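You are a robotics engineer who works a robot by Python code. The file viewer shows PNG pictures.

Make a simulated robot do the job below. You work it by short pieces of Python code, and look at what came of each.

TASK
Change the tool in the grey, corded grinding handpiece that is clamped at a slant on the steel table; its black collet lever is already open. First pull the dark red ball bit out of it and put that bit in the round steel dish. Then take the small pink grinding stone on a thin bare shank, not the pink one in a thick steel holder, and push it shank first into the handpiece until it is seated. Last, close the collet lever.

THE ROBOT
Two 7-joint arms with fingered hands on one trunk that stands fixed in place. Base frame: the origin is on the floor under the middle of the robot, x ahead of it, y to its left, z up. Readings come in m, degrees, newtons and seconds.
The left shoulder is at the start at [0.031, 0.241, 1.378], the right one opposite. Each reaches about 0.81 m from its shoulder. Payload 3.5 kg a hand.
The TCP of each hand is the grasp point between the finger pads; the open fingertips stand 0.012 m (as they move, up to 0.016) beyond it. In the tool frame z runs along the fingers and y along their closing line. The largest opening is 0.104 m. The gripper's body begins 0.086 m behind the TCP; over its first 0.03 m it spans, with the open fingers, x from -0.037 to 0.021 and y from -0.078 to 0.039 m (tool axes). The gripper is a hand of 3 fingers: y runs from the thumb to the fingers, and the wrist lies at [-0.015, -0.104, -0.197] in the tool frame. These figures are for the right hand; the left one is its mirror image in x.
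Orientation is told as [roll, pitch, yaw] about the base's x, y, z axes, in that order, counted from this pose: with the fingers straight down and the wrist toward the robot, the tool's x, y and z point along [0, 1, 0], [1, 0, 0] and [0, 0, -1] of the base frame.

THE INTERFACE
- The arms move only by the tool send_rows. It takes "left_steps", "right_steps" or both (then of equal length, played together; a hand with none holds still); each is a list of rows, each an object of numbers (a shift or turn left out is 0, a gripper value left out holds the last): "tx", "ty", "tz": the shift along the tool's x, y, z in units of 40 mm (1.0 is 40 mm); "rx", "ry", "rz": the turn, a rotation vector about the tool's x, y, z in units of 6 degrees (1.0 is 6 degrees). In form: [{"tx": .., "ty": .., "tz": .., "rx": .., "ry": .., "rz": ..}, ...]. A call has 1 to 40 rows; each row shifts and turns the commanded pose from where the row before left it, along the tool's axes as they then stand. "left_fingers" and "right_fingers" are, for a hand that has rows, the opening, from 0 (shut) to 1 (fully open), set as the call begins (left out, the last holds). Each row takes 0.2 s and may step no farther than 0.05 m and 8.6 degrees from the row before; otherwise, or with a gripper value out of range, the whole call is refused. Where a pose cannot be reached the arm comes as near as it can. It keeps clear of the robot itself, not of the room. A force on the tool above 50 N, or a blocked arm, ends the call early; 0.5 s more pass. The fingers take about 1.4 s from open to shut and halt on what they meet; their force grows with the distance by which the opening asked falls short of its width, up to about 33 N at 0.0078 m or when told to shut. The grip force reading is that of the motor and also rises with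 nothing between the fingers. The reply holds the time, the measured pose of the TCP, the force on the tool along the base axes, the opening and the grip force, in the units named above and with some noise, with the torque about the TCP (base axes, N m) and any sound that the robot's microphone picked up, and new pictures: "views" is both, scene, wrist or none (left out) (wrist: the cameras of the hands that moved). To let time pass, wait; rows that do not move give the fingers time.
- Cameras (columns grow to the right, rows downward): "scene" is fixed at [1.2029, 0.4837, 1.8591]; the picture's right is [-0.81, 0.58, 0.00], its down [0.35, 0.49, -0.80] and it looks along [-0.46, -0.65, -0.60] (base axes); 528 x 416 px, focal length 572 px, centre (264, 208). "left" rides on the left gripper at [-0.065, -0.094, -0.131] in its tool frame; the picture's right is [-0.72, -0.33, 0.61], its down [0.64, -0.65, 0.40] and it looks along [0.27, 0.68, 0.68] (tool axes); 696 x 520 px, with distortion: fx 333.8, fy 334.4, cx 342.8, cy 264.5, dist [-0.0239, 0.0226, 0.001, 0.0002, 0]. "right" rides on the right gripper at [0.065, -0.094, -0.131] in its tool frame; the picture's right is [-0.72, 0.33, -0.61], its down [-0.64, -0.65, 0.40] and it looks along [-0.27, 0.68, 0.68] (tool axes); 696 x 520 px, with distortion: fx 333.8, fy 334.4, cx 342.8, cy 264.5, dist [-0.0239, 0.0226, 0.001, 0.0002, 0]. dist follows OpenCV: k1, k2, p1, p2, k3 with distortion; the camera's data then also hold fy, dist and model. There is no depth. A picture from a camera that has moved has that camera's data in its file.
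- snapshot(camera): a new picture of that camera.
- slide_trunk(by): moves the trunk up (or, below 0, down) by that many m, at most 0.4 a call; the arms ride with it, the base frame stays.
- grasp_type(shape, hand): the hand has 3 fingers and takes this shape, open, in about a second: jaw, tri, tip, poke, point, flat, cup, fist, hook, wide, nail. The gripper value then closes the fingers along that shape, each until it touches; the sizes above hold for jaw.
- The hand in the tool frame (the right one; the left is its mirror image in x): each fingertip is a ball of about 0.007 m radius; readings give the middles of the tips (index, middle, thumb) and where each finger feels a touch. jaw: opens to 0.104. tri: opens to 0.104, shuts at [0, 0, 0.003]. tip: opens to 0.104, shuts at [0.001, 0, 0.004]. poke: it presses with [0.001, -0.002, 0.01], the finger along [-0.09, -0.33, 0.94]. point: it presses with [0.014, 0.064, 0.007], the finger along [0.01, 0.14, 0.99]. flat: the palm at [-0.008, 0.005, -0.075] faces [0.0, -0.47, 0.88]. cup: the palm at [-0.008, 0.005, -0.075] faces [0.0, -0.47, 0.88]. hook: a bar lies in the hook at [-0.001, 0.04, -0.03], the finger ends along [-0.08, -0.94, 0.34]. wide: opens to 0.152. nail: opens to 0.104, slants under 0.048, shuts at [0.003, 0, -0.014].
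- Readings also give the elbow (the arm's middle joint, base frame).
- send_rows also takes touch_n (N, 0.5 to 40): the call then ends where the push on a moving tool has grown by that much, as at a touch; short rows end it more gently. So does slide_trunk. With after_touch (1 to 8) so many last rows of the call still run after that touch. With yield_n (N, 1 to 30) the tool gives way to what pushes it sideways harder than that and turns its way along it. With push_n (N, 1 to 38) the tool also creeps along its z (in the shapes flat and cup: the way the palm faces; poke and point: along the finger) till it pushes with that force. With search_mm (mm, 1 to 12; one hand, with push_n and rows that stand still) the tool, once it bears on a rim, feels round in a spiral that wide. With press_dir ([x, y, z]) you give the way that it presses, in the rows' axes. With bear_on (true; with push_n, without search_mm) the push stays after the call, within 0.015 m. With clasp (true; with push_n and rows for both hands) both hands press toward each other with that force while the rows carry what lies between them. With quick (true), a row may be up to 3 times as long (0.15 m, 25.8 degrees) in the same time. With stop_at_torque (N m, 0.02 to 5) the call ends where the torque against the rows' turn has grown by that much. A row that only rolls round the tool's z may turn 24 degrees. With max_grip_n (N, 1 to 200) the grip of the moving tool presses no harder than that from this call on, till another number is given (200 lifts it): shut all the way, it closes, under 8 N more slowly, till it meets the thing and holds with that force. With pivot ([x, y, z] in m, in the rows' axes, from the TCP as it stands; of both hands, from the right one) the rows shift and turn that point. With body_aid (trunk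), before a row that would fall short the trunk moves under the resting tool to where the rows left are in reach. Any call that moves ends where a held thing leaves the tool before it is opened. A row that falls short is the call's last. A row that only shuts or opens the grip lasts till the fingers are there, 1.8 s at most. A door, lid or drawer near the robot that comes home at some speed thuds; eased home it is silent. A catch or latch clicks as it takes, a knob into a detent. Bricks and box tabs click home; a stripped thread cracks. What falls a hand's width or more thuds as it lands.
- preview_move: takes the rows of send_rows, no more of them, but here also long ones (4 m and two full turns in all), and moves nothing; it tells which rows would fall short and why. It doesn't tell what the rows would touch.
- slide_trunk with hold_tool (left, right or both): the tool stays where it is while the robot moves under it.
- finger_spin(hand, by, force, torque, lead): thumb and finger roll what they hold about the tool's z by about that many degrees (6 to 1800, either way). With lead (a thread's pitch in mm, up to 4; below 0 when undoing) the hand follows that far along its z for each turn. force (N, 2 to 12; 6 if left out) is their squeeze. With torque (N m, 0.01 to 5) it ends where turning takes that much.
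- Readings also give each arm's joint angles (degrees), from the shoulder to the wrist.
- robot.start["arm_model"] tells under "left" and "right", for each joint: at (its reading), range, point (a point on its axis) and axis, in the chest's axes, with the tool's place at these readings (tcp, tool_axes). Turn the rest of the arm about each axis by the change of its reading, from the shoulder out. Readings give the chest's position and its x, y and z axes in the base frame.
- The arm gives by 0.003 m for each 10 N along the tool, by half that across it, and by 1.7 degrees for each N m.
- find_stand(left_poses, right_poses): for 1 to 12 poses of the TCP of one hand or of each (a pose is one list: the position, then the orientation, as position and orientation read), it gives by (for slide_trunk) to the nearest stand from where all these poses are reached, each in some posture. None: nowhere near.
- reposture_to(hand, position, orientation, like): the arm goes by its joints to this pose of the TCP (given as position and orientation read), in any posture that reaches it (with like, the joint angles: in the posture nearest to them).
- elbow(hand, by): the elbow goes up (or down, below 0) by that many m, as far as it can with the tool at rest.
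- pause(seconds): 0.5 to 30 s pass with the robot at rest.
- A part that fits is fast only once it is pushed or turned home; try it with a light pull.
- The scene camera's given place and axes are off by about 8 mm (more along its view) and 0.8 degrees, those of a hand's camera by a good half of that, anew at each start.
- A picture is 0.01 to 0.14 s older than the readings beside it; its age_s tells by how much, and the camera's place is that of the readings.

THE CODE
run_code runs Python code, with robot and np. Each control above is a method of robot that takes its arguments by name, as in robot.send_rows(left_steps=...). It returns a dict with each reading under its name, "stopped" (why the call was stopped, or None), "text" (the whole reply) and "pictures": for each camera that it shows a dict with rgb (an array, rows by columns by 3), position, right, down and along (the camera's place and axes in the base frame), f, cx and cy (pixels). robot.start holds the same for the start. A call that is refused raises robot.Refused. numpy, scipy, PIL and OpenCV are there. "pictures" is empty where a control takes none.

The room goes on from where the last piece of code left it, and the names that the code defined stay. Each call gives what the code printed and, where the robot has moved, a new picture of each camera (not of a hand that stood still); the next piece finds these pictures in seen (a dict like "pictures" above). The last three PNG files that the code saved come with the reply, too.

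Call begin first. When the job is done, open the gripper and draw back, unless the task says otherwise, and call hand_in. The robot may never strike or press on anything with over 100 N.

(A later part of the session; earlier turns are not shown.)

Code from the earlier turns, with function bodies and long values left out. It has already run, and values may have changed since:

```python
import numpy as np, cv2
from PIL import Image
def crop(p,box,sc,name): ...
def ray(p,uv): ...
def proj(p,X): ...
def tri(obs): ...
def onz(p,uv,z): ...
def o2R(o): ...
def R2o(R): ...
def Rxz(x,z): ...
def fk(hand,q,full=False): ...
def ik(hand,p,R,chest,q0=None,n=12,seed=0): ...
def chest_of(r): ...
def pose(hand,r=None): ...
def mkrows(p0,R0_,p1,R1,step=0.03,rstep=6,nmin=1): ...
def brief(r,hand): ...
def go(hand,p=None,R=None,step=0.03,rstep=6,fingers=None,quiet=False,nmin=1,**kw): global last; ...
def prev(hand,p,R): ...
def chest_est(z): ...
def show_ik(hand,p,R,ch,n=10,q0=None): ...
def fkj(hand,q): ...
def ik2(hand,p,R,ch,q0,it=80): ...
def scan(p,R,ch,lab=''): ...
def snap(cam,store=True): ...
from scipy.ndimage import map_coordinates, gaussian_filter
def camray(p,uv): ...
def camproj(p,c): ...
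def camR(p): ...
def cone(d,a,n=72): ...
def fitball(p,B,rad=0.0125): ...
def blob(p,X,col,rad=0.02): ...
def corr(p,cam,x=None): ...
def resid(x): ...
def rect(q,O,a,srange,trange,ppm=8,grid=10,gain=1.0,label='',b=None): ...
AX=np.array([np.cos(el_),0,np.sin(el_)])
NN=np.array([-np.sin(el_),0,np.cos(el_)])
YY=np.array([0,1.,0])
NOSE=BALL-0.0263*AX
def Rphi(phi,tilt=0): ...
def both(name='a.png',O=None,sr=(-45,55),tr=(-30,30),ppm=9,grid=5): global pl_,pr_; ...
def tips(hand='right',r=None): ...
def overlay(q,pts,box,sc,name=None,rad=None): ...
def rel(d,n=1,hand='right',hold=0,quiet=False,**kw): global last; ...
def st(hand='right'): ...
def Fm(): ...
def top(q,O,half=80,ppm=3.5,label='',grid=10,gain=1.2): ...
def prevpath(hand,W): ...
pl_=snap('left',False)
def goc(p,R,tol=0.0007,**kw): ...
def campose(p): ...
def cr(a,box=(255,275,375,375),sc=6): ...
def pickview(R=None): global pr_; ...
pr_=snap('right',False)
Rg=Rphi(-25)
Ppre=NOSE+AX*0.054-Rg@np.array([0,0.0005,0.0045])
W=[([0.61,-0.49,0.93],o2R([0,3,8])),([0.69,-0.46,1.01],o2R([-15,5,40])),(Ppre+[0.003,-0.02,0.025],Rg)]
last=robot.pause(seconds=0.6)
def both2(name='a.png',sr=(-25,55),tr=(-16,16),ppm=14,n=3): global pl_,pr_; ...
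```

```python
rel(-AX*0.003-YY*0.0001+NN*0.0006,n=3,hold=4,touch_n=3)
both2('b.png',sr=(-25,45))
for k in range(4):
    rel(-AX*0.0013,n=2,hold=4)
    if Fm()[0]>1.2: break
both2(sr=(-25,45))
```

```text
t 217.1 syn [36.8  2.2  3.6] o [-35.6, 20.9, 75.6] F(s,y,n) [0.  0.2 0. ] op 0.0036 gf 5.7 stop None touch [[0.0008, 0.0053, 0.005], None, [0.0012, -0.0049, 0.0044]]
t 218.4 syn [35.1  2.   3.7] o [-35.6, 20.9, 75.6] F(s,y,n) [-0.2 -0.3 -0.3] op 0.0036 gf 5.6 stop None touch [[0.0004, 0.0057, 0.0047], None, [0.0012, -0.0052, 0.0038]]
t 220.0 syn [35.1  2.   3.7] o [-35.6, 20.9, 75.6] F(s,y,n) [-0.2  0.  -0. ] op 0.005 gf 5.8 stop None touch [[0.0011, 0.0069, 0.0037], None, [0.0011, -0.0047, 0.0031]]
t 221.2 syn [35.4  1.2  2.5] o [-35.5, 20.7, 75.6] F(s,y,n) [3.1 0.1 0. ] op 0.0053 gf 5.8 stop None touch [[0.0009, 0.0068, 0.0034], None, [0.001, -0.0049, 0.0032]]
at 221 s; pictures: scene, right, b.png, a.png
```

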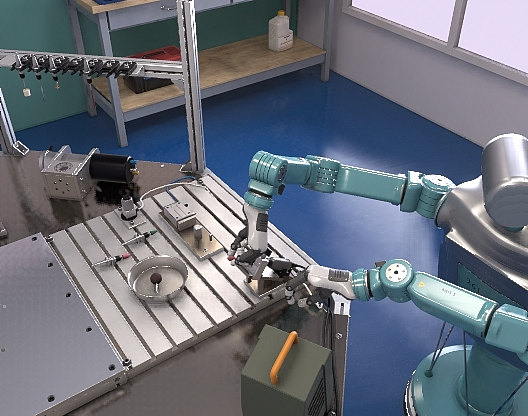

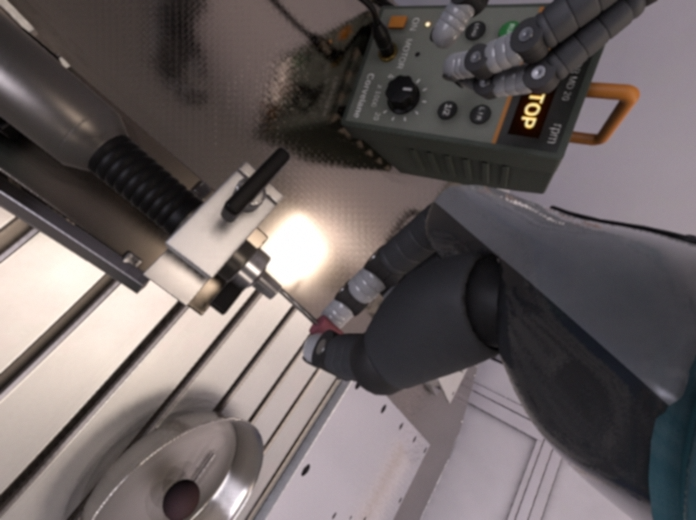

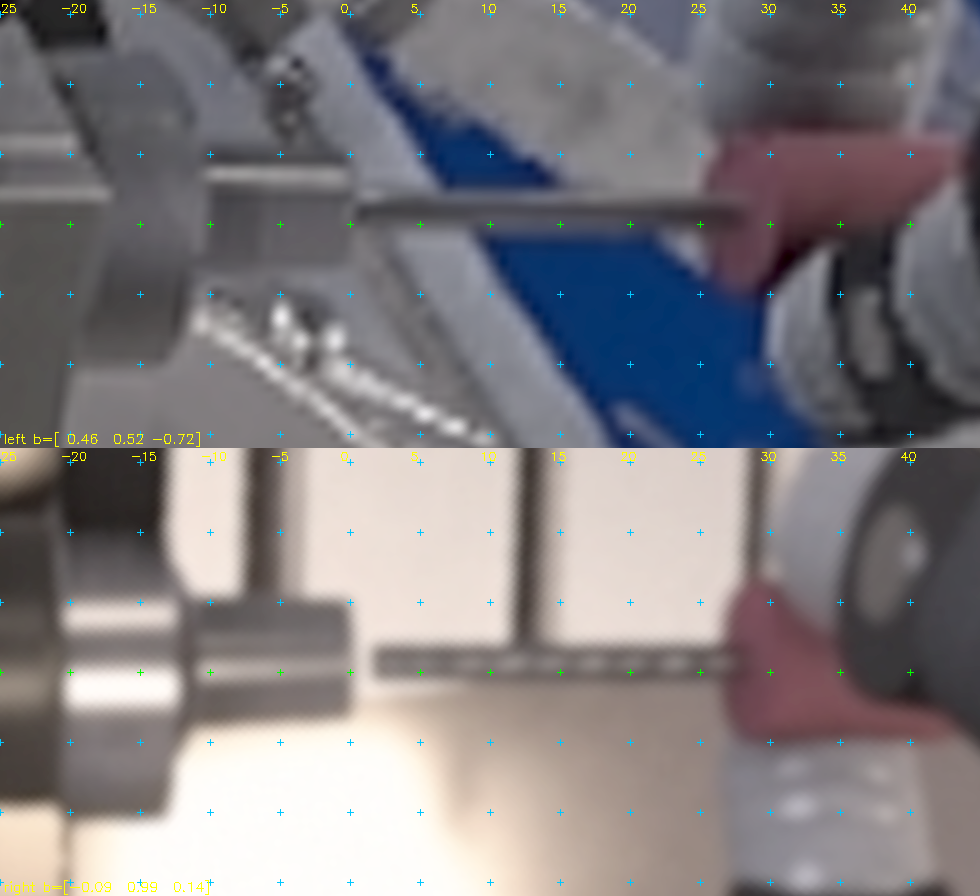

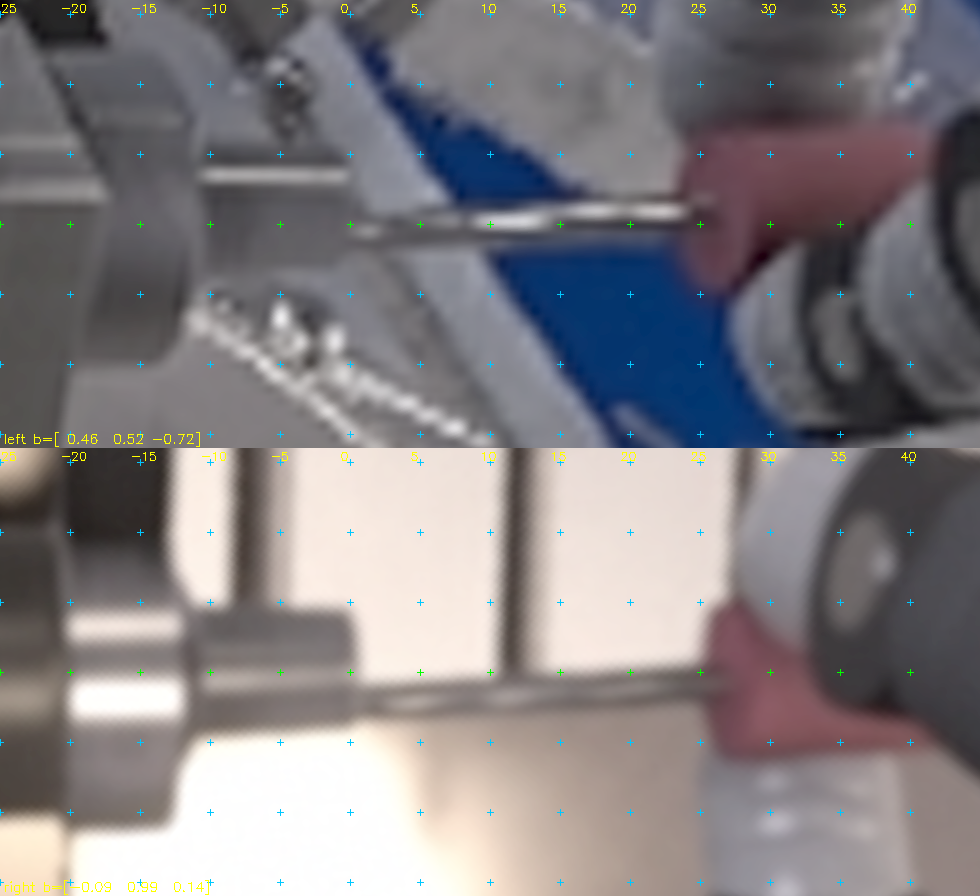

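```python
rel(AX*0.003,n=3,hold=5);print(last['right_fingertips'])
both2(sr=(-25,45))
```

```text
t 222.9 syn [36.1  2.6  2.4] o [-35.6, 20.8, 75.6] F(s,y,n) [ 0.2 -0.2 -0.2] op 0.0062 gf 6.0 stop None touch [[0.0011, 0.0066, 0.0041], None, [0.0009, -0.0049, 0.0032]]
[[0.001, 0.0108, 0.0036], [-0.0091, -0.0022, -0.0589], [0.0013, -0.0094, 0.0036]]
at 223 s; pictures: scene, a.png
```

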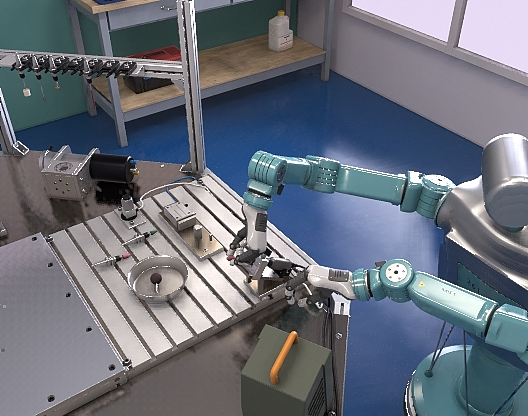

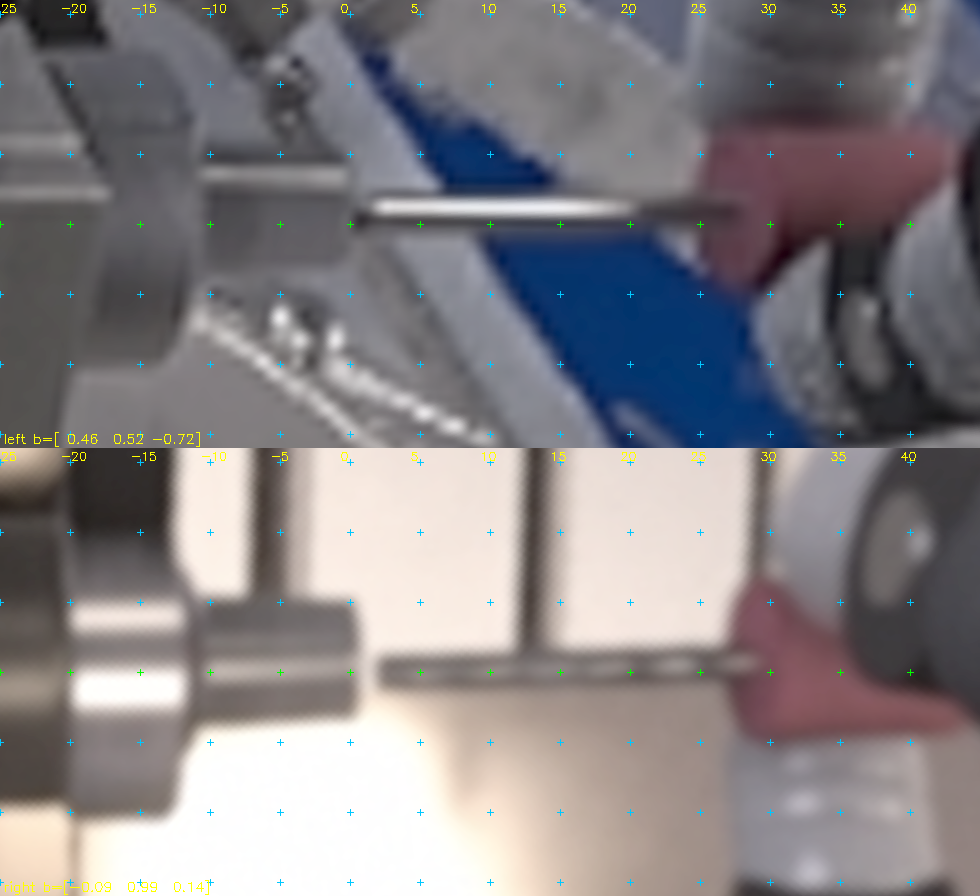

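```python
rel([0,0,-0.028],n=4,hand='left',quiet=True,touch_n=5);print(last['stopped'],last['left_position'])
rel(AX*0.001,n=1,hold=4)
both2(sr=(-25,45),n=5)
```

```text
None [0.6538, -0.1689, 0.9409]
t 225.6 syn [37.1  0.9  3. ] o [-35.6, 20.7, 75.5] F(s,y,n) [0.2 0.1 0.1] op 0.0062 gf 5.5 stop None touch [[0.0009, 0.0068, 0.0033], None, [0.0014, -0.005, 0.0033]]
at 226 s; pictures: scene, left, a.png
```

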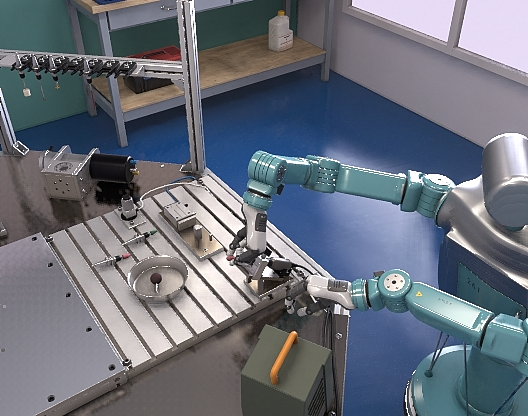

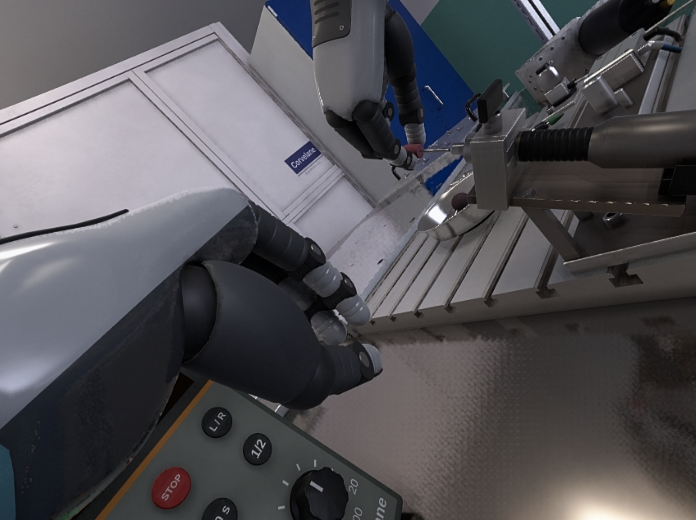

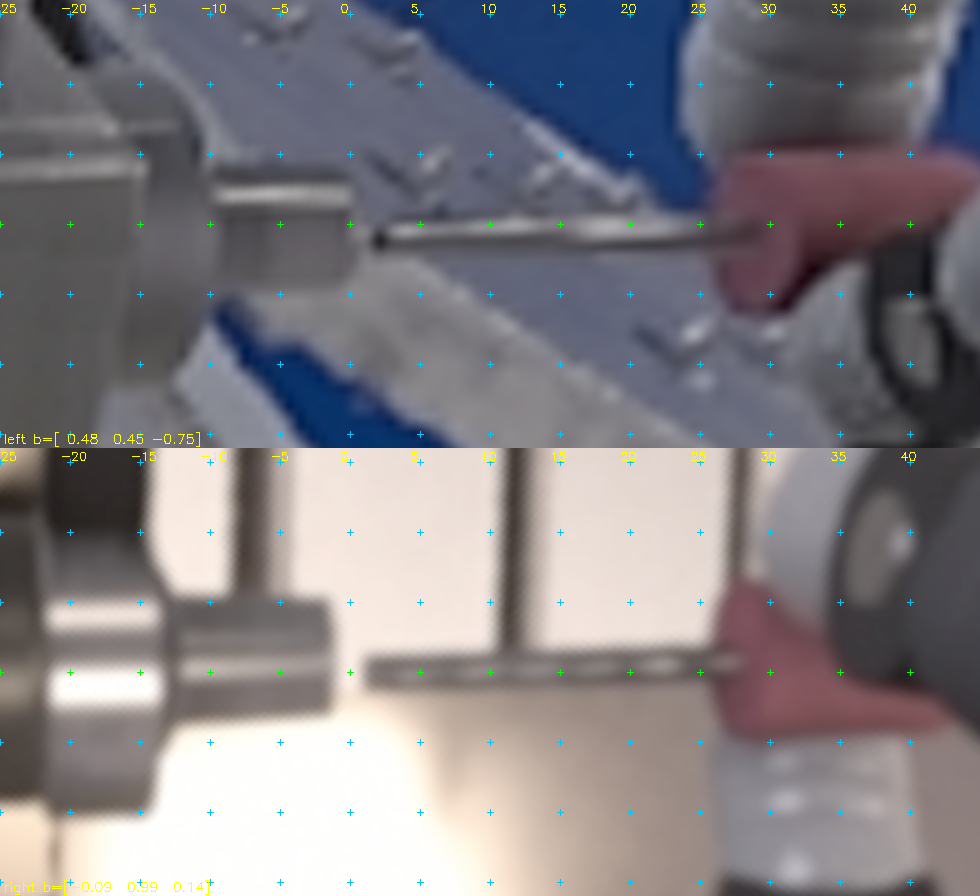

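```python
def prof(q,s0,s1,ppm=20):
    im=rect(q,NOSE,AX,(s0,s1),(-8,8),ppm,0,1.0,'') if False else rect(q,NOSE,AX,(s0,s1),(-10,10),ppm,0,1.0,'')
    g=im.astype(float).mean(2).mean(1)[:-40];t=np.arange(len(g))/ppm-10
    return t,g
def edge(t,g,lo,hi,sign):
    d=np.gradient(gaussian_filter(g,3))*sign;m=(t>lo)&(t<hi);k=np.argmax(np.where(m,d,-1e9));return t[k]
def meas(show=True):
    qr,ql=corr(pr_,'right'),corr(pl_,'left')
    t,g=prof(qr,-5,-2.5);n0,n1=edge(t,g,-7.5,-2,-1),edge(t,g,1.5,6,1)
    t,g=prof(qr,4.5,8.5);c=t[np.argmin(gaussian_filter(g,15)[60:-40])+60];s0,s1=edge(t,g,c-2.2,c,-1),edge(t,g,c,c+2.2,1)
    t,g=prof(ql,-6,-1.5);m0,m1=edge(t,g,-5.5,-3,-1),edge(t,g,3.5,6,1)
    t2,g2=prof(ql,3,6)
    print('right nose %.2f %.2f shank %.2f %.2f off %.2f'%(n0,n1,s0,s1,(s0+s1-n0-n1)/2),'| left nose %.2f %.2f c %.2f; shank lower edge %.2f'%(m0,m1,(m0+m1)/2,edge(t2,g2,1,4,1)))
meas()
rel(-YY*0.0011+NN*0.00033,n=2,hold=5)
both2(sr=(-15,30),tr=(-10,10),ppm=24,n=5);meas()
```

```text
right nose -5.35 3.25 shank -1.35 1.35 off 1.05 | left nose -4.30 4.75 c 0.23; shank lower edge 2.20
t 227.1 syn [36.9 -0.3  4.7] o [-35.6, 20.7, 75.5] F(s,y,n) [0.2 0.2 0.1] op 0.006 gf 5.8 stop None touch [[-0.0002, 0.006, 0.0037], None, [0.0001, -0.0051, 0.0031]]
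right nose -5.20 3.70 shank -3.65 -1.10 off -1.62 | left nose -4.15 4.85 c 0.35; shank lower edge 2.70
at 227 s; pictures: scene, a.png
```

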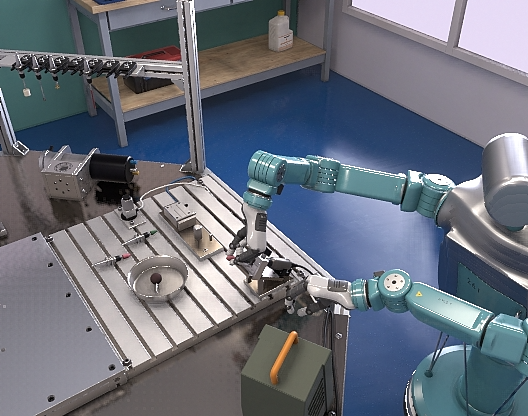

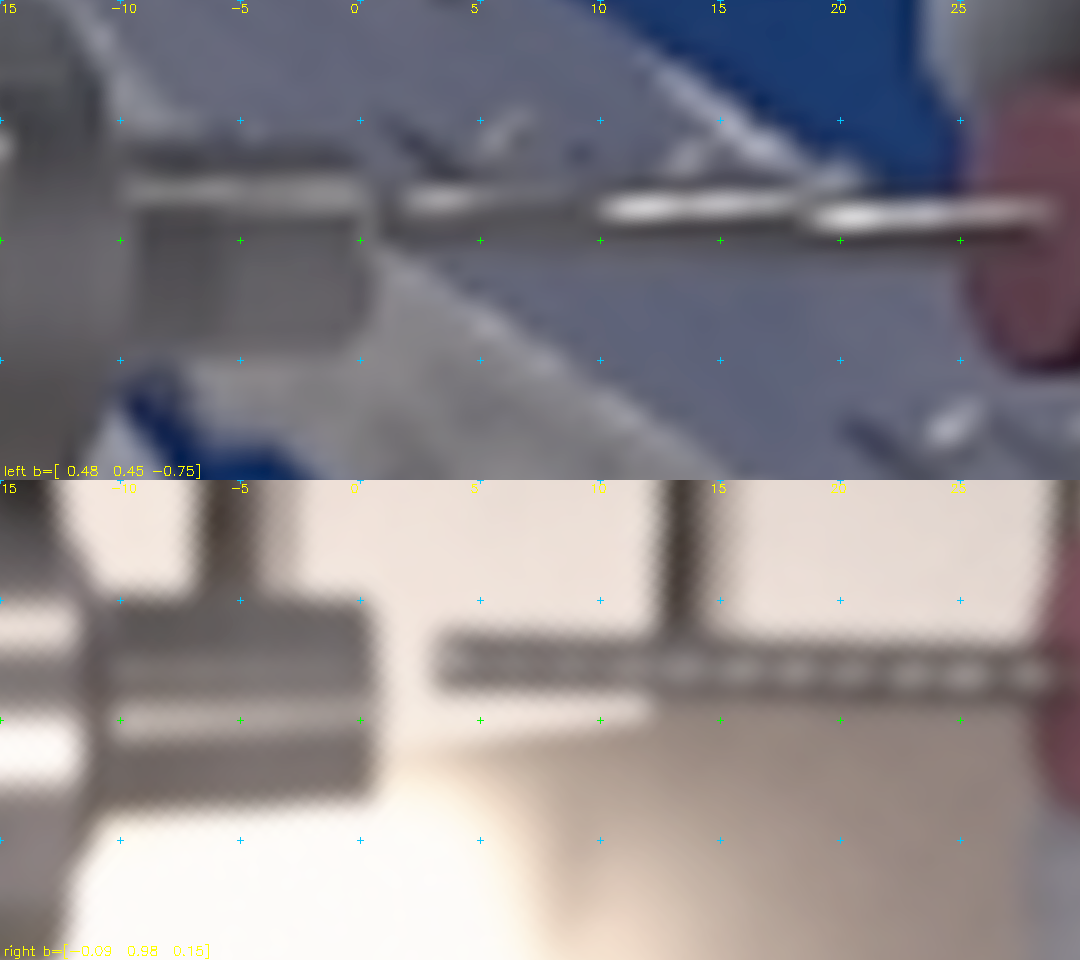

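```python
print(last['right_fingertips'])
rel(YY*0.0016-NN*0.0006-AX*0.0008,n=2,hold=2);print(last['right_fingertips'])
both2(sr=(-15,30),tr=(-10,10),ppm=24,n=3);meas()
```

```text
[[0.001, 0.0108, 0.0036], [-0.0091, -0.0022, -0.0589], [0.0004, -0.0109, 0.0034]]
t 228.0 syn [37.   1.9  3. ] o [-35.6, 20.7, 75.5] F(s,y,n) [-0.2 -0.2 -0.4] op 0.0058 gf 5.9 stop None touch [[0.0, 0.0067, 0.004], None, [-0.0001, -0.0055, 0.0031]]
[[0.001, 0.0108, 0.0036], [-0.0091, -0.0022, -0.0589], [-0.0009, -0.0108, 0.0028]]
right nose -5.55 3.30 shank -3.70 -1.15 off -1.30 | left nose -4.30 4.80 c 0.25; shank lower edge 2.80
at 228 s; pictures: scene, a.png
```

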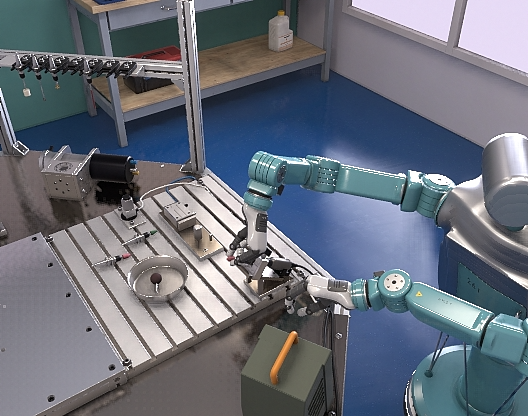

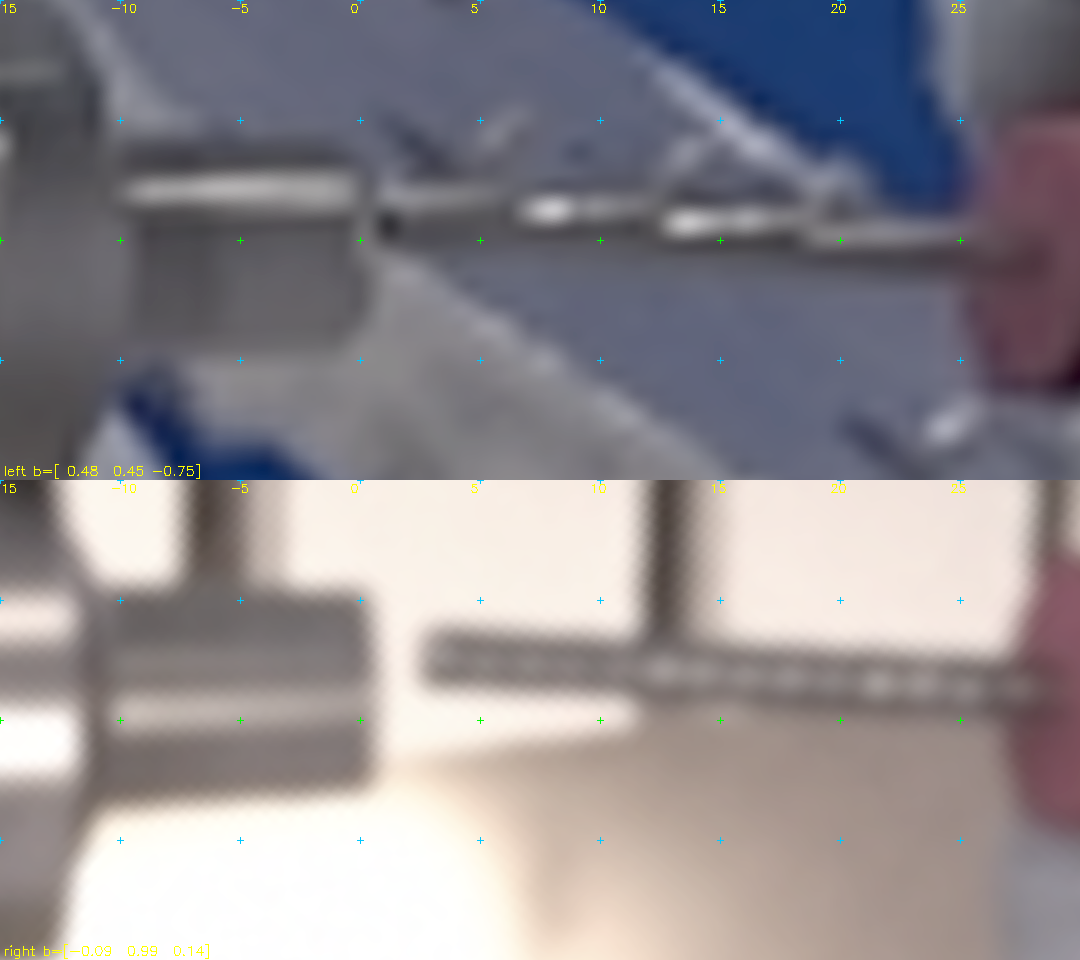

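```python
def measr():
    global pr_
    pr_=snap('right',False);qr=corr(pr_,'right');ppm=10
    im=rect(qr,NOSE,AX,(-10,26),(-10,14),ppm,0,1.0,'').astype(float).mean(2)[:200]
    t=np.arange(200)/ppm-10;S=np.arange(im.shape[1])/ppm-10
    def ed(g,lo,hi,sg):
        d=np.gradient(gaussian_filter(g,1.5))*sg;m=(t>lo)&(t<hi);k=np.argmax(np.where(m,d,-1e9))
        return t[k]+0.5*(d[k-1]-d[k+1])/(d[k-1]-2*d[k]+d[k+1]-1e-9)/ppm
    col=lambda a,b: im[:,(S>=a)&(S<b)].mean(1)
    g=col(-4,-2);nc=(ed(g,-7.5,-2,-1)+ed(g,1,6,1))/2
    cs=[]
    for a,b in ((4.5,7.5),(19,24)):
        g=col(a,b);c=t[np.argmin(gaussian_filter(g,8)[40:-50])+40];cs.append((ed(g,c-2.2,c-0.3,-1)+ed(g,c+0.3,c+2.2,1))/2)
    sl=(cs[1]-cs[0])/15.5
    return cs[0]-sl*5-nc,np.degrees(sl)
ty=pose('right')[1][:,1];tz=pose('right')[1][:,2]
ok=False
for k in range(5):
    off,ang=measr();print('off %.2f ang %.1f'%(off,ang),last['right_fingertips'][2],last['right_opening'])
    if abs(off)<0.3: ok=True;break
    if abs(off)>4: break
    rel(-ty*off/0.83*0.001*0.9,n=1,hold=2,quiet=True)
if ok:
    for k in range(4):
        rel(-AX*(0.002 if k==0 else 0.001),n=1,hold=3)
        if Fm()[0]>1.0: break
both2(sr=(-15,30),tr=(-10,10),ppm=24,n=3)
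```

```text
off -1.66 ang 3.5 [-0.0009, -0.0108, 0.0028] 0.0058
off 0.76 ang 1.7 [0.0, -0.0107, 0.0023] 0.0068
off 0.67 ang 1.8 [0.0, -0.0107, 0.0023] 0.0068
off 0.81 ang 1.7 [0.0, -0.0107, 0.0023] 0.0068
off -0.58 ang 1.8 [0.0, -0.0107, 0.0023] 0.0068
at 232 s; pictures: scene, a.png
```

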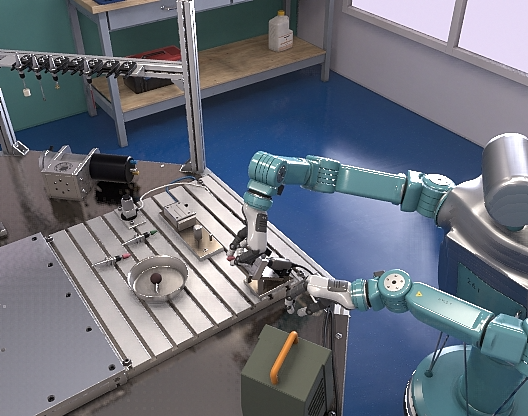

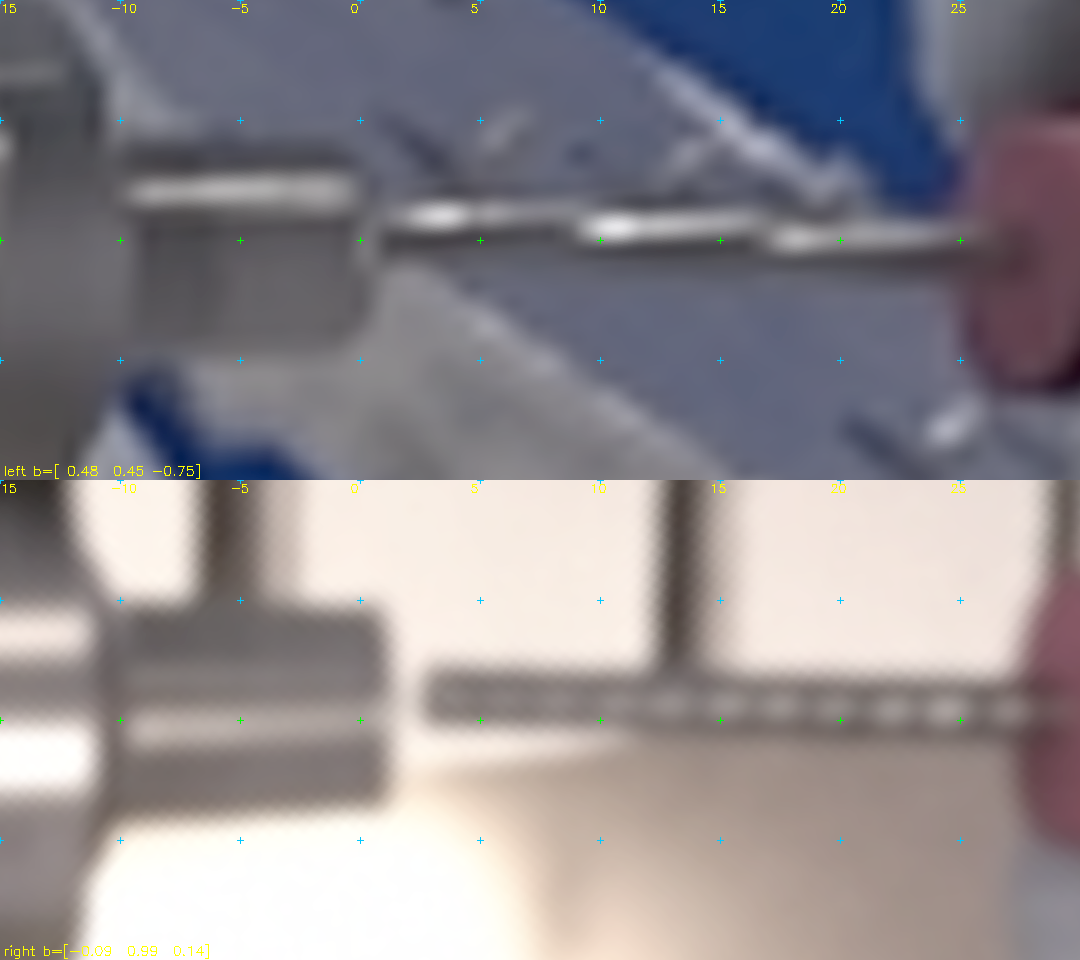

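```python
for k in range(5):
    off,ang=measr();print('off %.2f ang %.1f'%(off,ang),last['right_fingertips'][2],last['right_opening'])
    if abs(off)<0.3 or abs(off)>3: break
    rel(-ty*np.sign(off)*0.00035-AX*(0.0004 if k<2 else 0),n=1,hold=3,quiet=True)
both2(sr=(-15,30),tr=(-10,10),ppm=24,n=3)
```

```text
off -0.63 ang 1.7 [0.0, -0.0107, 0.0023] 0.0068
off -0.18 ang 1.7 [0.0, -0.0107, 0.0023] 0.0065
at 233 s; pictures: scene, a.png
```

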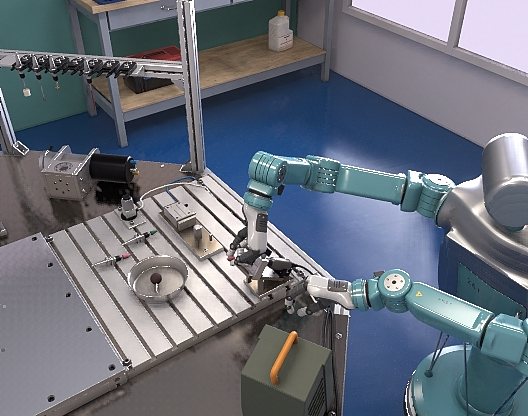

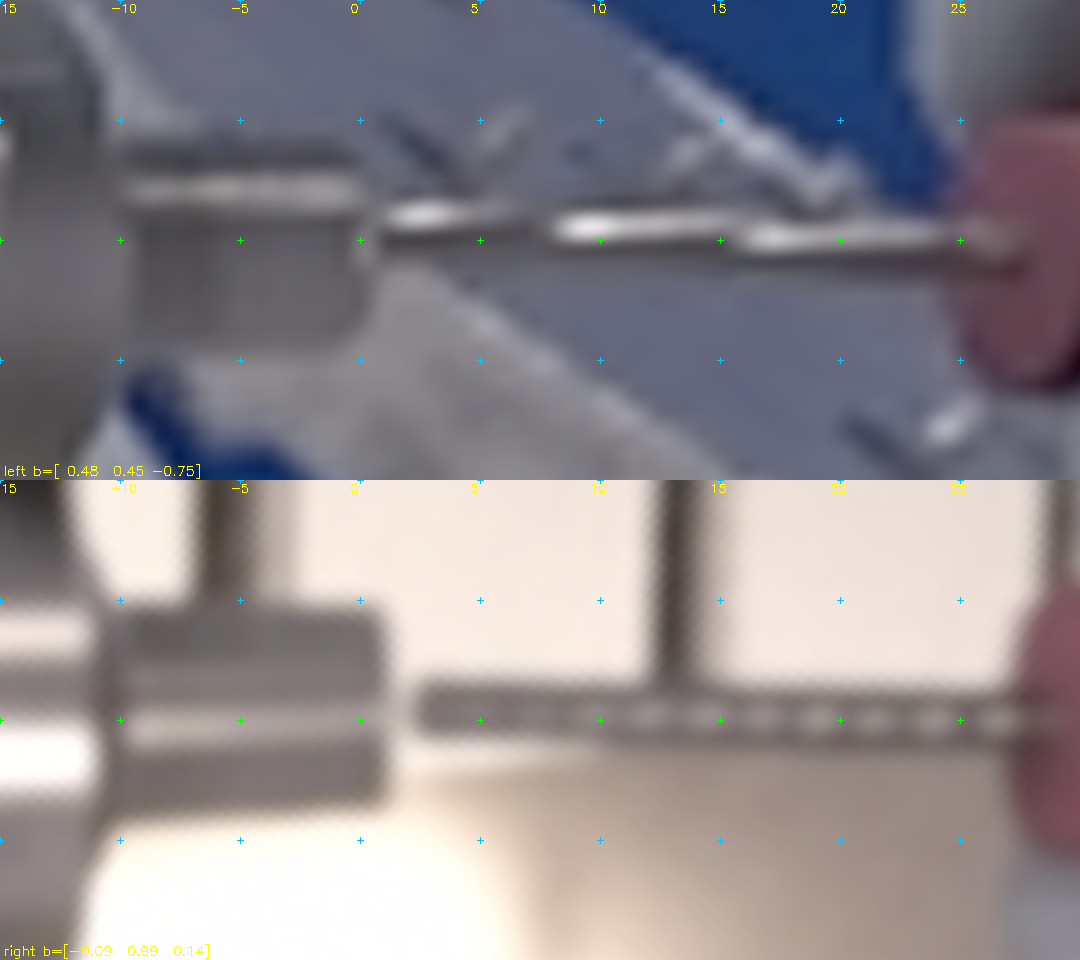

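```python
rel(-NN*0.0007+YY*0.00015-AX*0.0006,n=1,hold=3)
print(measr())
both2(sr=(-15,30),tr=(-10,10),ppm=24,n=3)
```

```text
t 233.5 syn [34.8  2.3  1.1] o [-35.6, 20.7, 75.5] F(s,y,n) [0.3 0.1 0.2] op 0.0053 gf 6.3 stop None touch [[0.0007, 0.0062, 0.0043], None, [0.0006, -0.0052, 0.0034]]
(np.float64(1.5774008502252082), np.float64(-0.7628768028184771))
at 234 s; pictures: scene, a.png
```

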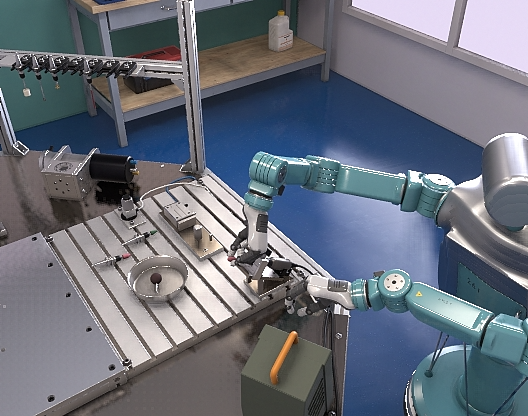

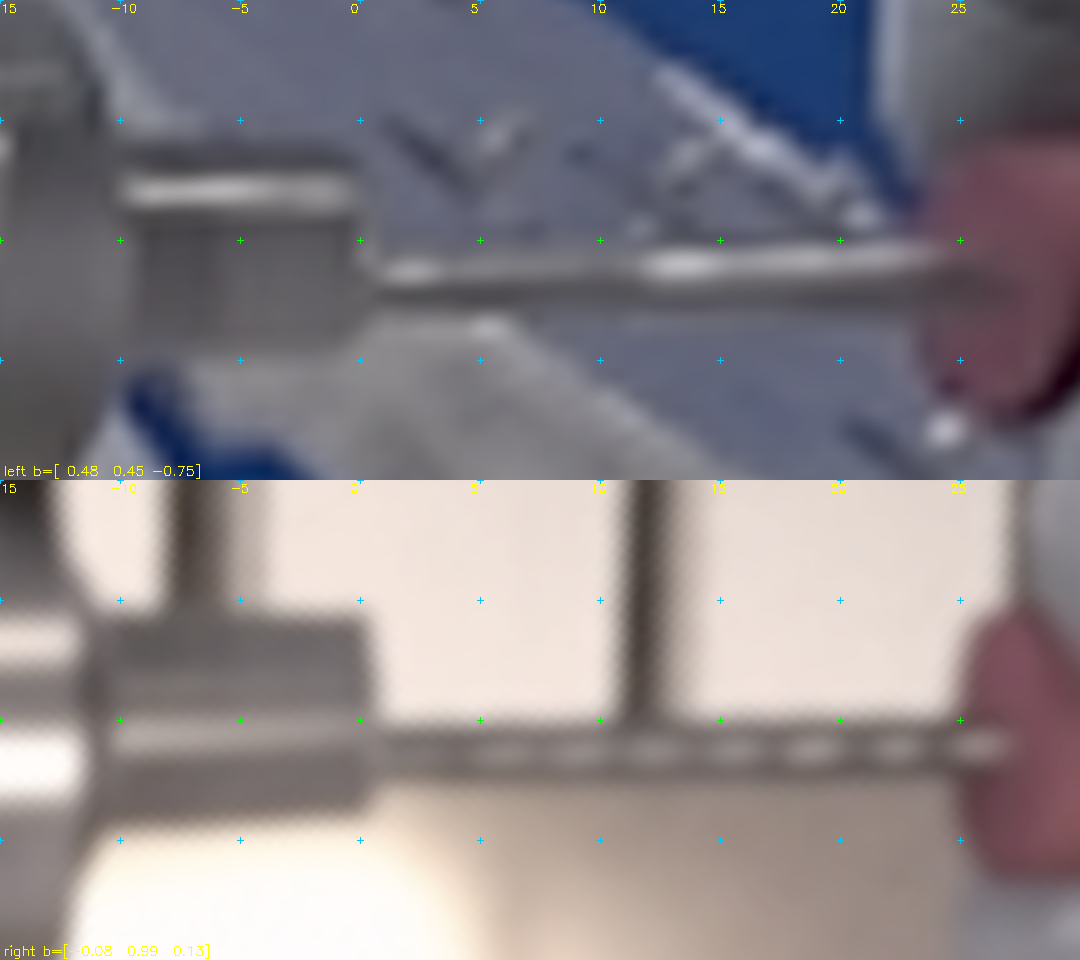

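```python
def gap():
    # distance of the stone's base from the nose face, by the hand camera
    qr=corr(pr_,'right');ppm=10
    im=rect(qr,NOSE,AX,(-16,40),(-10,14),ppm,0,1.0,'').astype(float)[:200];S=np.arange(im.shape[1])/ppm-16
    pk=((im[...,0]-im[...,1])/(im[...,0]+im[...,1]+1)>0.12).sum(0);sb=S[np.argmax(pk>40)]
    g=gaussian_filter(im[58:68].mean(2).mean(0),1.5);d=np.gradient(g);m=(S>-3)&(S<4);sn=S[np.argmax(np.where(m,d,-1e9))]
    return sb-sn
print(measr(),gap())
for k in range(7):
    F=Fm()
    rel(-ty*0.0005-AX*(0.0003 if F[0]<0.8 else 0),n=1,hold=3,quiet=True)
    off,ang=measr();print('off %.2f ang %.1f gap %.1f'%(off,ang,gap()),Fm().round(1),last['right_fingertips'][2],last['right_opening'])
    if off<0.35: break
both2(sr=(-15,30),tr=(-10,10),ppm=24,n=3)
```

```text
(np.float64(1.5844405597557214), np.float64(-0.7597151662530256)) 24.700000000000003
off 1.60 ang -0.7 gap 24.7 [ 0.1  0.1 -0.4] [0.0007, -0.011, 0.0028] 0.0053
off 1.57 ang -0.8 gap 24.7 [ 0.2 -0.1 -0.1] [0.0007, -0.011, 0.0028] 0.0053
off 1.52 ang -1.6 gap 24.7 [ 1.2 -0.1 -0.6] [0.0007, -0.011, 0.0028] 0.0053
off 1.29 ang -2.3 gap 24.9 [1.3 0.2 0. ] [0.0007, -0.011, 0.0028] 0.0053
off 1.23 ang -3.1 gap 25.1 [1.3 0.5 0.1] [0.0006, -0.0103, 0.0026] 0.0048
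off 1.23 ang -2.3 gap 25.0 [ 1.   0.  -0.2] [-0.0001, -0.0095, 0.0027] 0.0043
off -1.21 ang -0.3 gap 24.6 [ 0.7  0.2 -0.2] [-0.0001, -0.0095, 0.0027] 0.0043
at 240 s; pictures: scene, right, a.png
```

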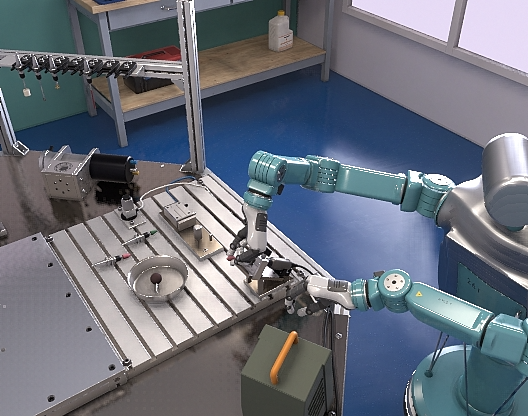

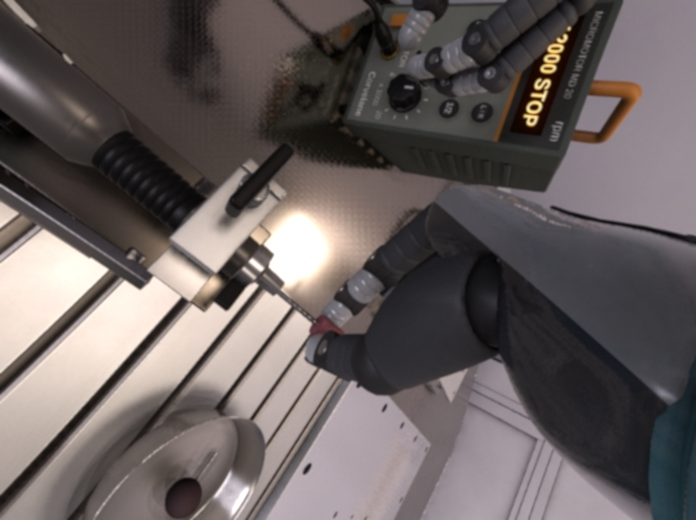

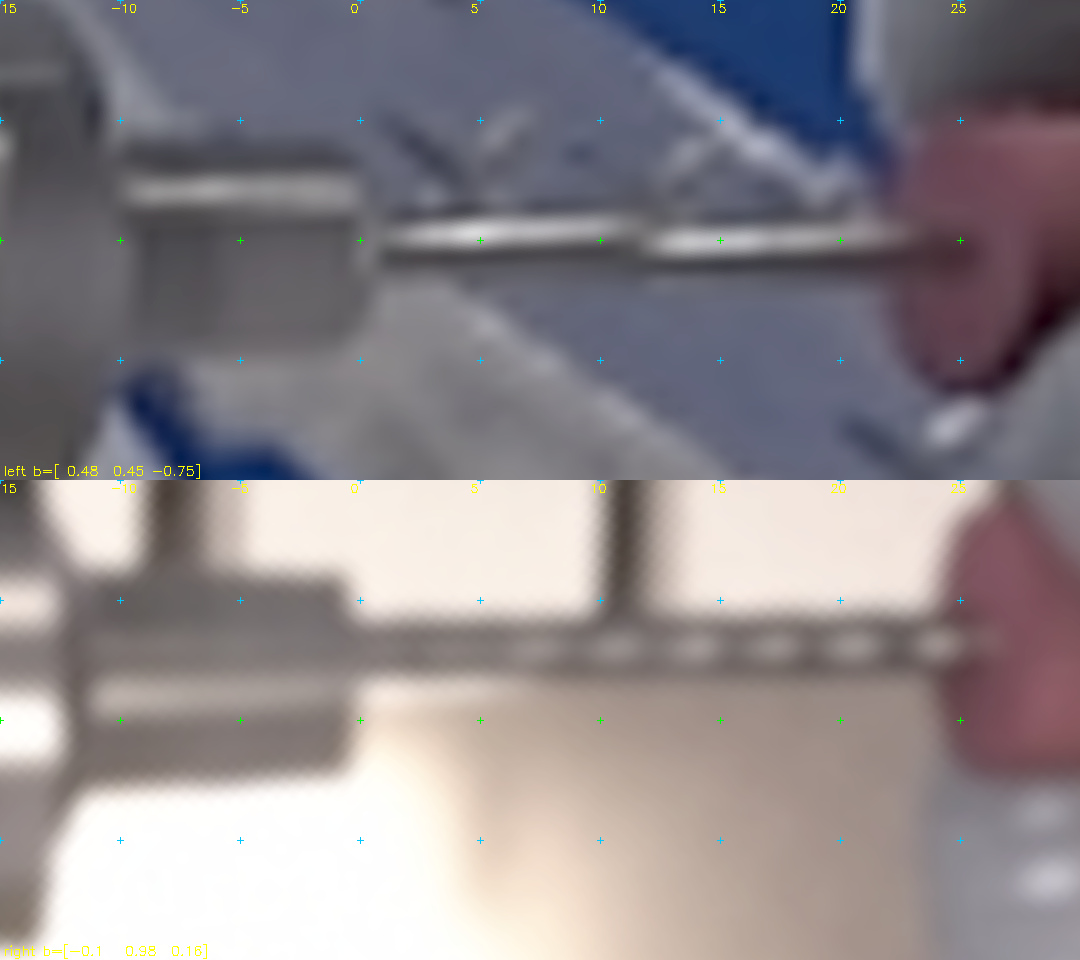

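```python
def measl():
    global pl_
    ps=[snap('left',False) for _ in range(2)];pl_=dict(ps[-1]);pl_['rgb']=np.mean([x['rgb'] for x in ps],0).astype(np.uint8)
    ql=corr(pl_,'left');ppm=10
    im=rect(ql,NOSE,AX,(-10,26),(-10,14),ppm,0,1.0,'').astype(float).mean(2)[:200]
    t=np.arange(200)/ppm-10;S=np.arange(im.shape[1])/ppm-10
    def ed(g,lo,hi,sg):
        d=np.gradient(gaussian_filter(g,1.5))*sg;m=(t>lo)&(t<hi);k=np.argmax(np.where(m,d,-1e9))
        return t[k]+0.5*(d[k-1]-d[k+1])/(d[k-1]-2*d[k]+d[k+1]-1e-9)/ppm
    col=lambda a,b: im[:,(S>=a)&(S<b)].mean(1)
    g=col(-6,-1.5);nc=(ed(g,-5.5,-3,-1)+ed(g,3.5,6,1))/2
    c1=ed(col(2,10),-2.5,3,-1);c2=ed(col(12,20),-2.5,3,-1);sl=(c2-c1)/10
    return c1+0.1-np.clip(sl,-0.04,0.04)*4-nc,np.degrees(sl)
Minv=np.linalg.inv(np.array([[0.99,0.165],[0.45,-0.89]]))
def offs():
    a,an=measr();b,bn=measl();d=Minv@[a,b];g=gap()
    print('dy %.2f dn %.2f (r %.2f l %.2f) ang %.1f %.1f gap %.1f'%(d[0],d[1],a,b,an,bn,g),Fm().round(1),last['right_fingertips'][2],last['right_opening'],last['right_touch'][0][2],last['right_touch'][2][2])
    return d,g
def tap(d,back=0.003,extra=0.0):
    global last
    R=pose('right')[1]
    def row(v): v=R.T@v/0.04;return dict(tx=float(v[0]),ty=float(v[1]),tz=float(v[2]))
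    rows=[row(AX*back/2),row(AX*back/2-(YY*d[0]+NN*d[1])/1000),{}]+[row(-AX*(back+extra)/3)]*3+[{}]*3
    last=robot.send_rows(right_steps=rows)
d,g=offs()
for k in range(4):
    F=Fm()[0]
    tap(np.clip(d*0.9,-2,2),extra=0.0004 if F<0.8 else (-0.0003 if F>1.8 else 0))
    d,g=offs()
    if g<24.1 or last['stopped']: break
both2(sr=(-15,30),tr=(-10,10),ppm=24,n=3)
```

```text
dy -1.16 dn -0.34 (r -1.20 l -0.22) ang -0.3 2.1 gap 24.6 [ 0.7  0.2 -0.2] [-0.0001, -0.0095, 0.0027] 0.0043 0.0051 0.0031
dy -1.17 dn 1.27 (r -0.95 l -1.66) ang 0.7 2.6 gap 24.8 [0.1 0.  0.1] [-0.0001, -0.0095, 0.0027] 0.0043 0.0025 0.0032
dy 1.07 dn -1.31 (r 0.84 l 1.64) ang -1.8 -1.1 gap 24.0 [2.4 0.1 0.2] [0.0012, -0.0105, 0.003] 0.0036 0.005 0.0041
at 244 s; pictures: scene, a.png
```

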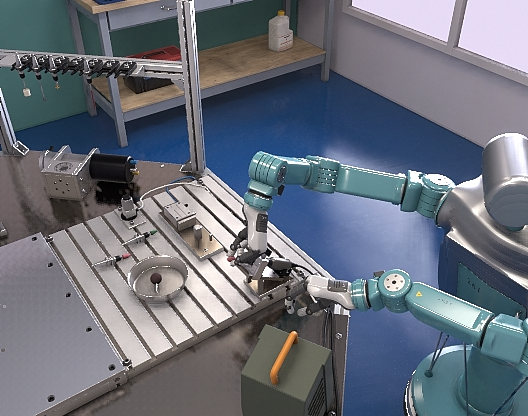

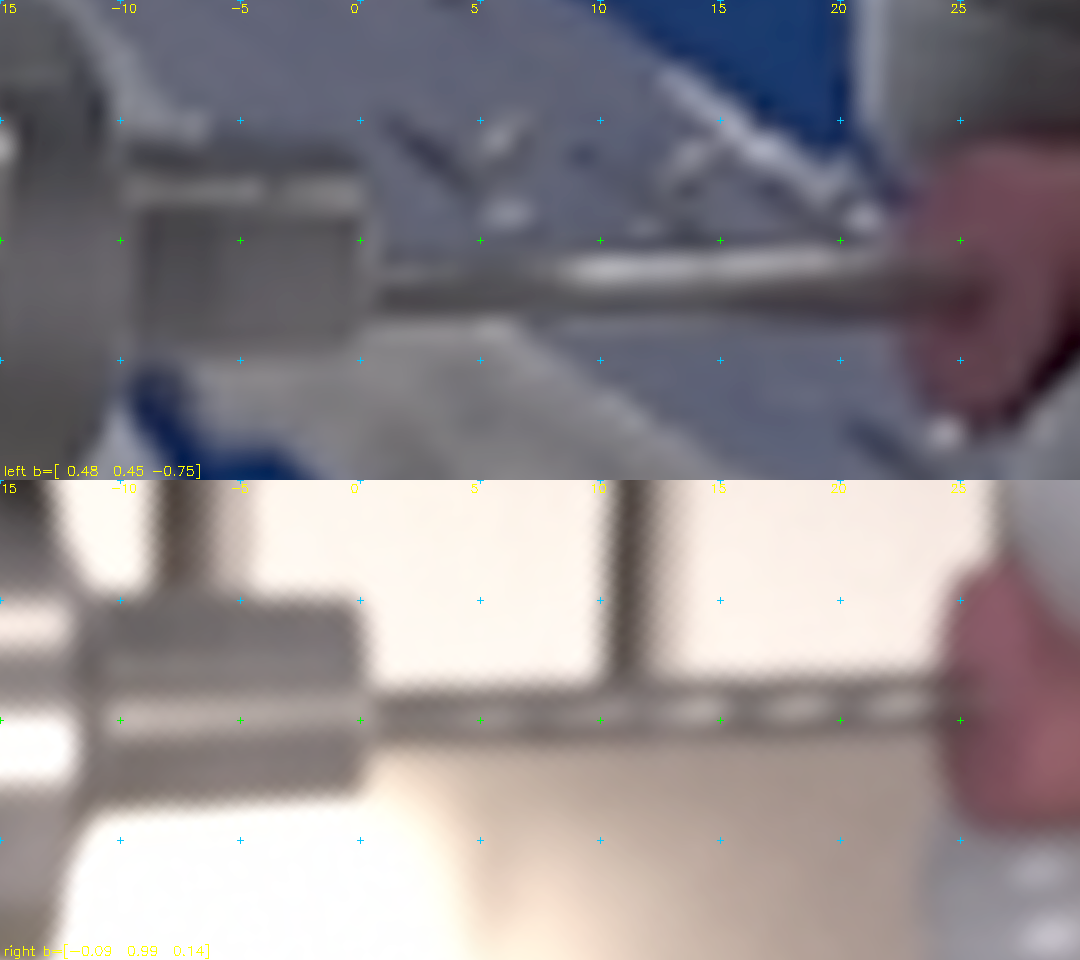

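```python
rel(AX*0.0025-(YY*d[0]+NN*d[1])*0.0005,n=2,hold=2,quiet=True)
entered=False
for k in range(14):
    d,g=offs()
    if np.linalg.norm(d)>4 or abs(last['right_touch'][2][2]-0.0035)>0.0025: print('check');break
    if np.linalg.norm(d)<0.42:
        dz=max(g-24.7,0)+1.0
        rel(-AX*dz/1000-(YY*d[0]+NN*d[1])*0.0003,n=1,hold=3,quiet=True);print(' thrust',dz,end=' ');d,g=offs()
        if Fm()[0]<0.7:
            rel(-AX*0.001,n=1,hold=3,quiet=True);print(' more',end=' ');d,g=offs()
        if g<23.6 and np.linalg.norm(d)<0.9: entered=True;break
        rel(AX*0.002,n=1,hold=2,quiet=True)
    else:
        rel(-(YY*d[0]+NN*d[1])*0.00055+AX*np.clip(25.7-g,-0.5,0.5)*0.0005,n=1,hold=3,quiet=True)
print(entered)
both2(sr=(-15,30),tr=(-10,10),ppm=24,n=3)
```

```text
dy -0.23 dn -0.81 (r -0.36 l 0.62) ang -1.2 0.3 gap 26.0 [ 0.1  0.5 -0.1] [0.0012, -0.0105, 0.003] 0.0036 0.0048 0.0041
dy 0.53 dn -0.52 (r 0.44 l 0.70) ang -1.5 -1.1 gap 25.2 [-0.2  0.4 -0.1] [0.0012, -0.0105, 0.003] 0.0036 0.0053 0.0042
dy 1.31 dn 0.08 (r 1.31 l 0.52) ang -1.6 -0.8 gap 26.5 [0.  0.1 0. ] [0.0012, -0.0105, 0.003] 0.0036 0.005 0.0039
dy -0.92 dn 0.87 (r -0.76 l -1.19) ang 0.5 2.3 gap 26.1 [ 0.2  0.2 -0.1] [0.0, -0.0102, 0.0027] 0.0028 0.0049 0.0036
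dy -0.91 dn 0.87 (r -0.76 l -1.18) ang 0.5 1.7 gap 26.1 [-0.3  0.  -0.3] [0.0, -0.0102, 0.0027] 0.0028 0.0053 0.0045
dy -0.95 dn -0.12 (r -0.96 l -0.32) ang 0.5 2.3 gap 25.5 [-0.3 -0.2 -0.1] [0.0, -0.0102, 0.0027] 0.0028 0.0051 0.0041
dy -0.22 dn -0.63 (r -0.32 l 0.46) ang 0.5 1.4 gap 25.8 [ 0.1 -0.3 -0. ] [0.0, -0.0102, 0.0027] 0.0028 0.0052 0.004
dy -0.09 dn 0.55 (r 0.00 l -0.53) ang 0.4 1.7 gap 26.6 [ 0.3 -0.2  0.2] [0.0013, -0.0101, 0.0036] 0.0033 0.0045 0.0044
dy 1.36 dn -0.02 (r 1.34 l 0.63) ang -2.7 -1.3 gap 25.1 [ 0.3  0.2 -0.1] [0.0011, -0.0109, 0.0032] 0.0047 0.0039 0.003
dy -0.15 dn 0.87 (r -0.01 l -0.84) ang -1.4 1.5 gap 25.8 [ 0.1 -0.  -0.2] [0.0011, -0.0109, 0.0032] 0.0058 0.0037 0.0036
dy -0.12 dn 0.80 (r 0.01 l -0.76) ang -1.4 1.2 gap 25.7 [-0.2 -0.3 -0.5] [0.0011, -0.0109, 0.0032] 0.0059 0.0036 0.0033
dy -0.07 dn -0.83 (r -0.21 l 0.71) ang -1.3 -1.4 gap 24.9 [0.3 0.1 0.1] [0.0011, -0.0109, 0.0032] 0.0059 0.0041 0.0031
dy 0.63 dn 0.53 (r 0.71 l -0.19) ang -1.4 1.9 gap 26.4 [0.1 0.1 0.2] [0.0011, -0.0109, 0.0032] 0.0059 0.004 0.0036
dy -0.75 dn -1.20 (r -0.94 l 0.74) ang -0.9 -0.5 gap 25.4 [ 0.3 -0.2  0.1] [0.0011, -0.0109, 0.0032] 0.0059 0.004 0.0027
False
at 257 s; pictures: scene, a.png
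```

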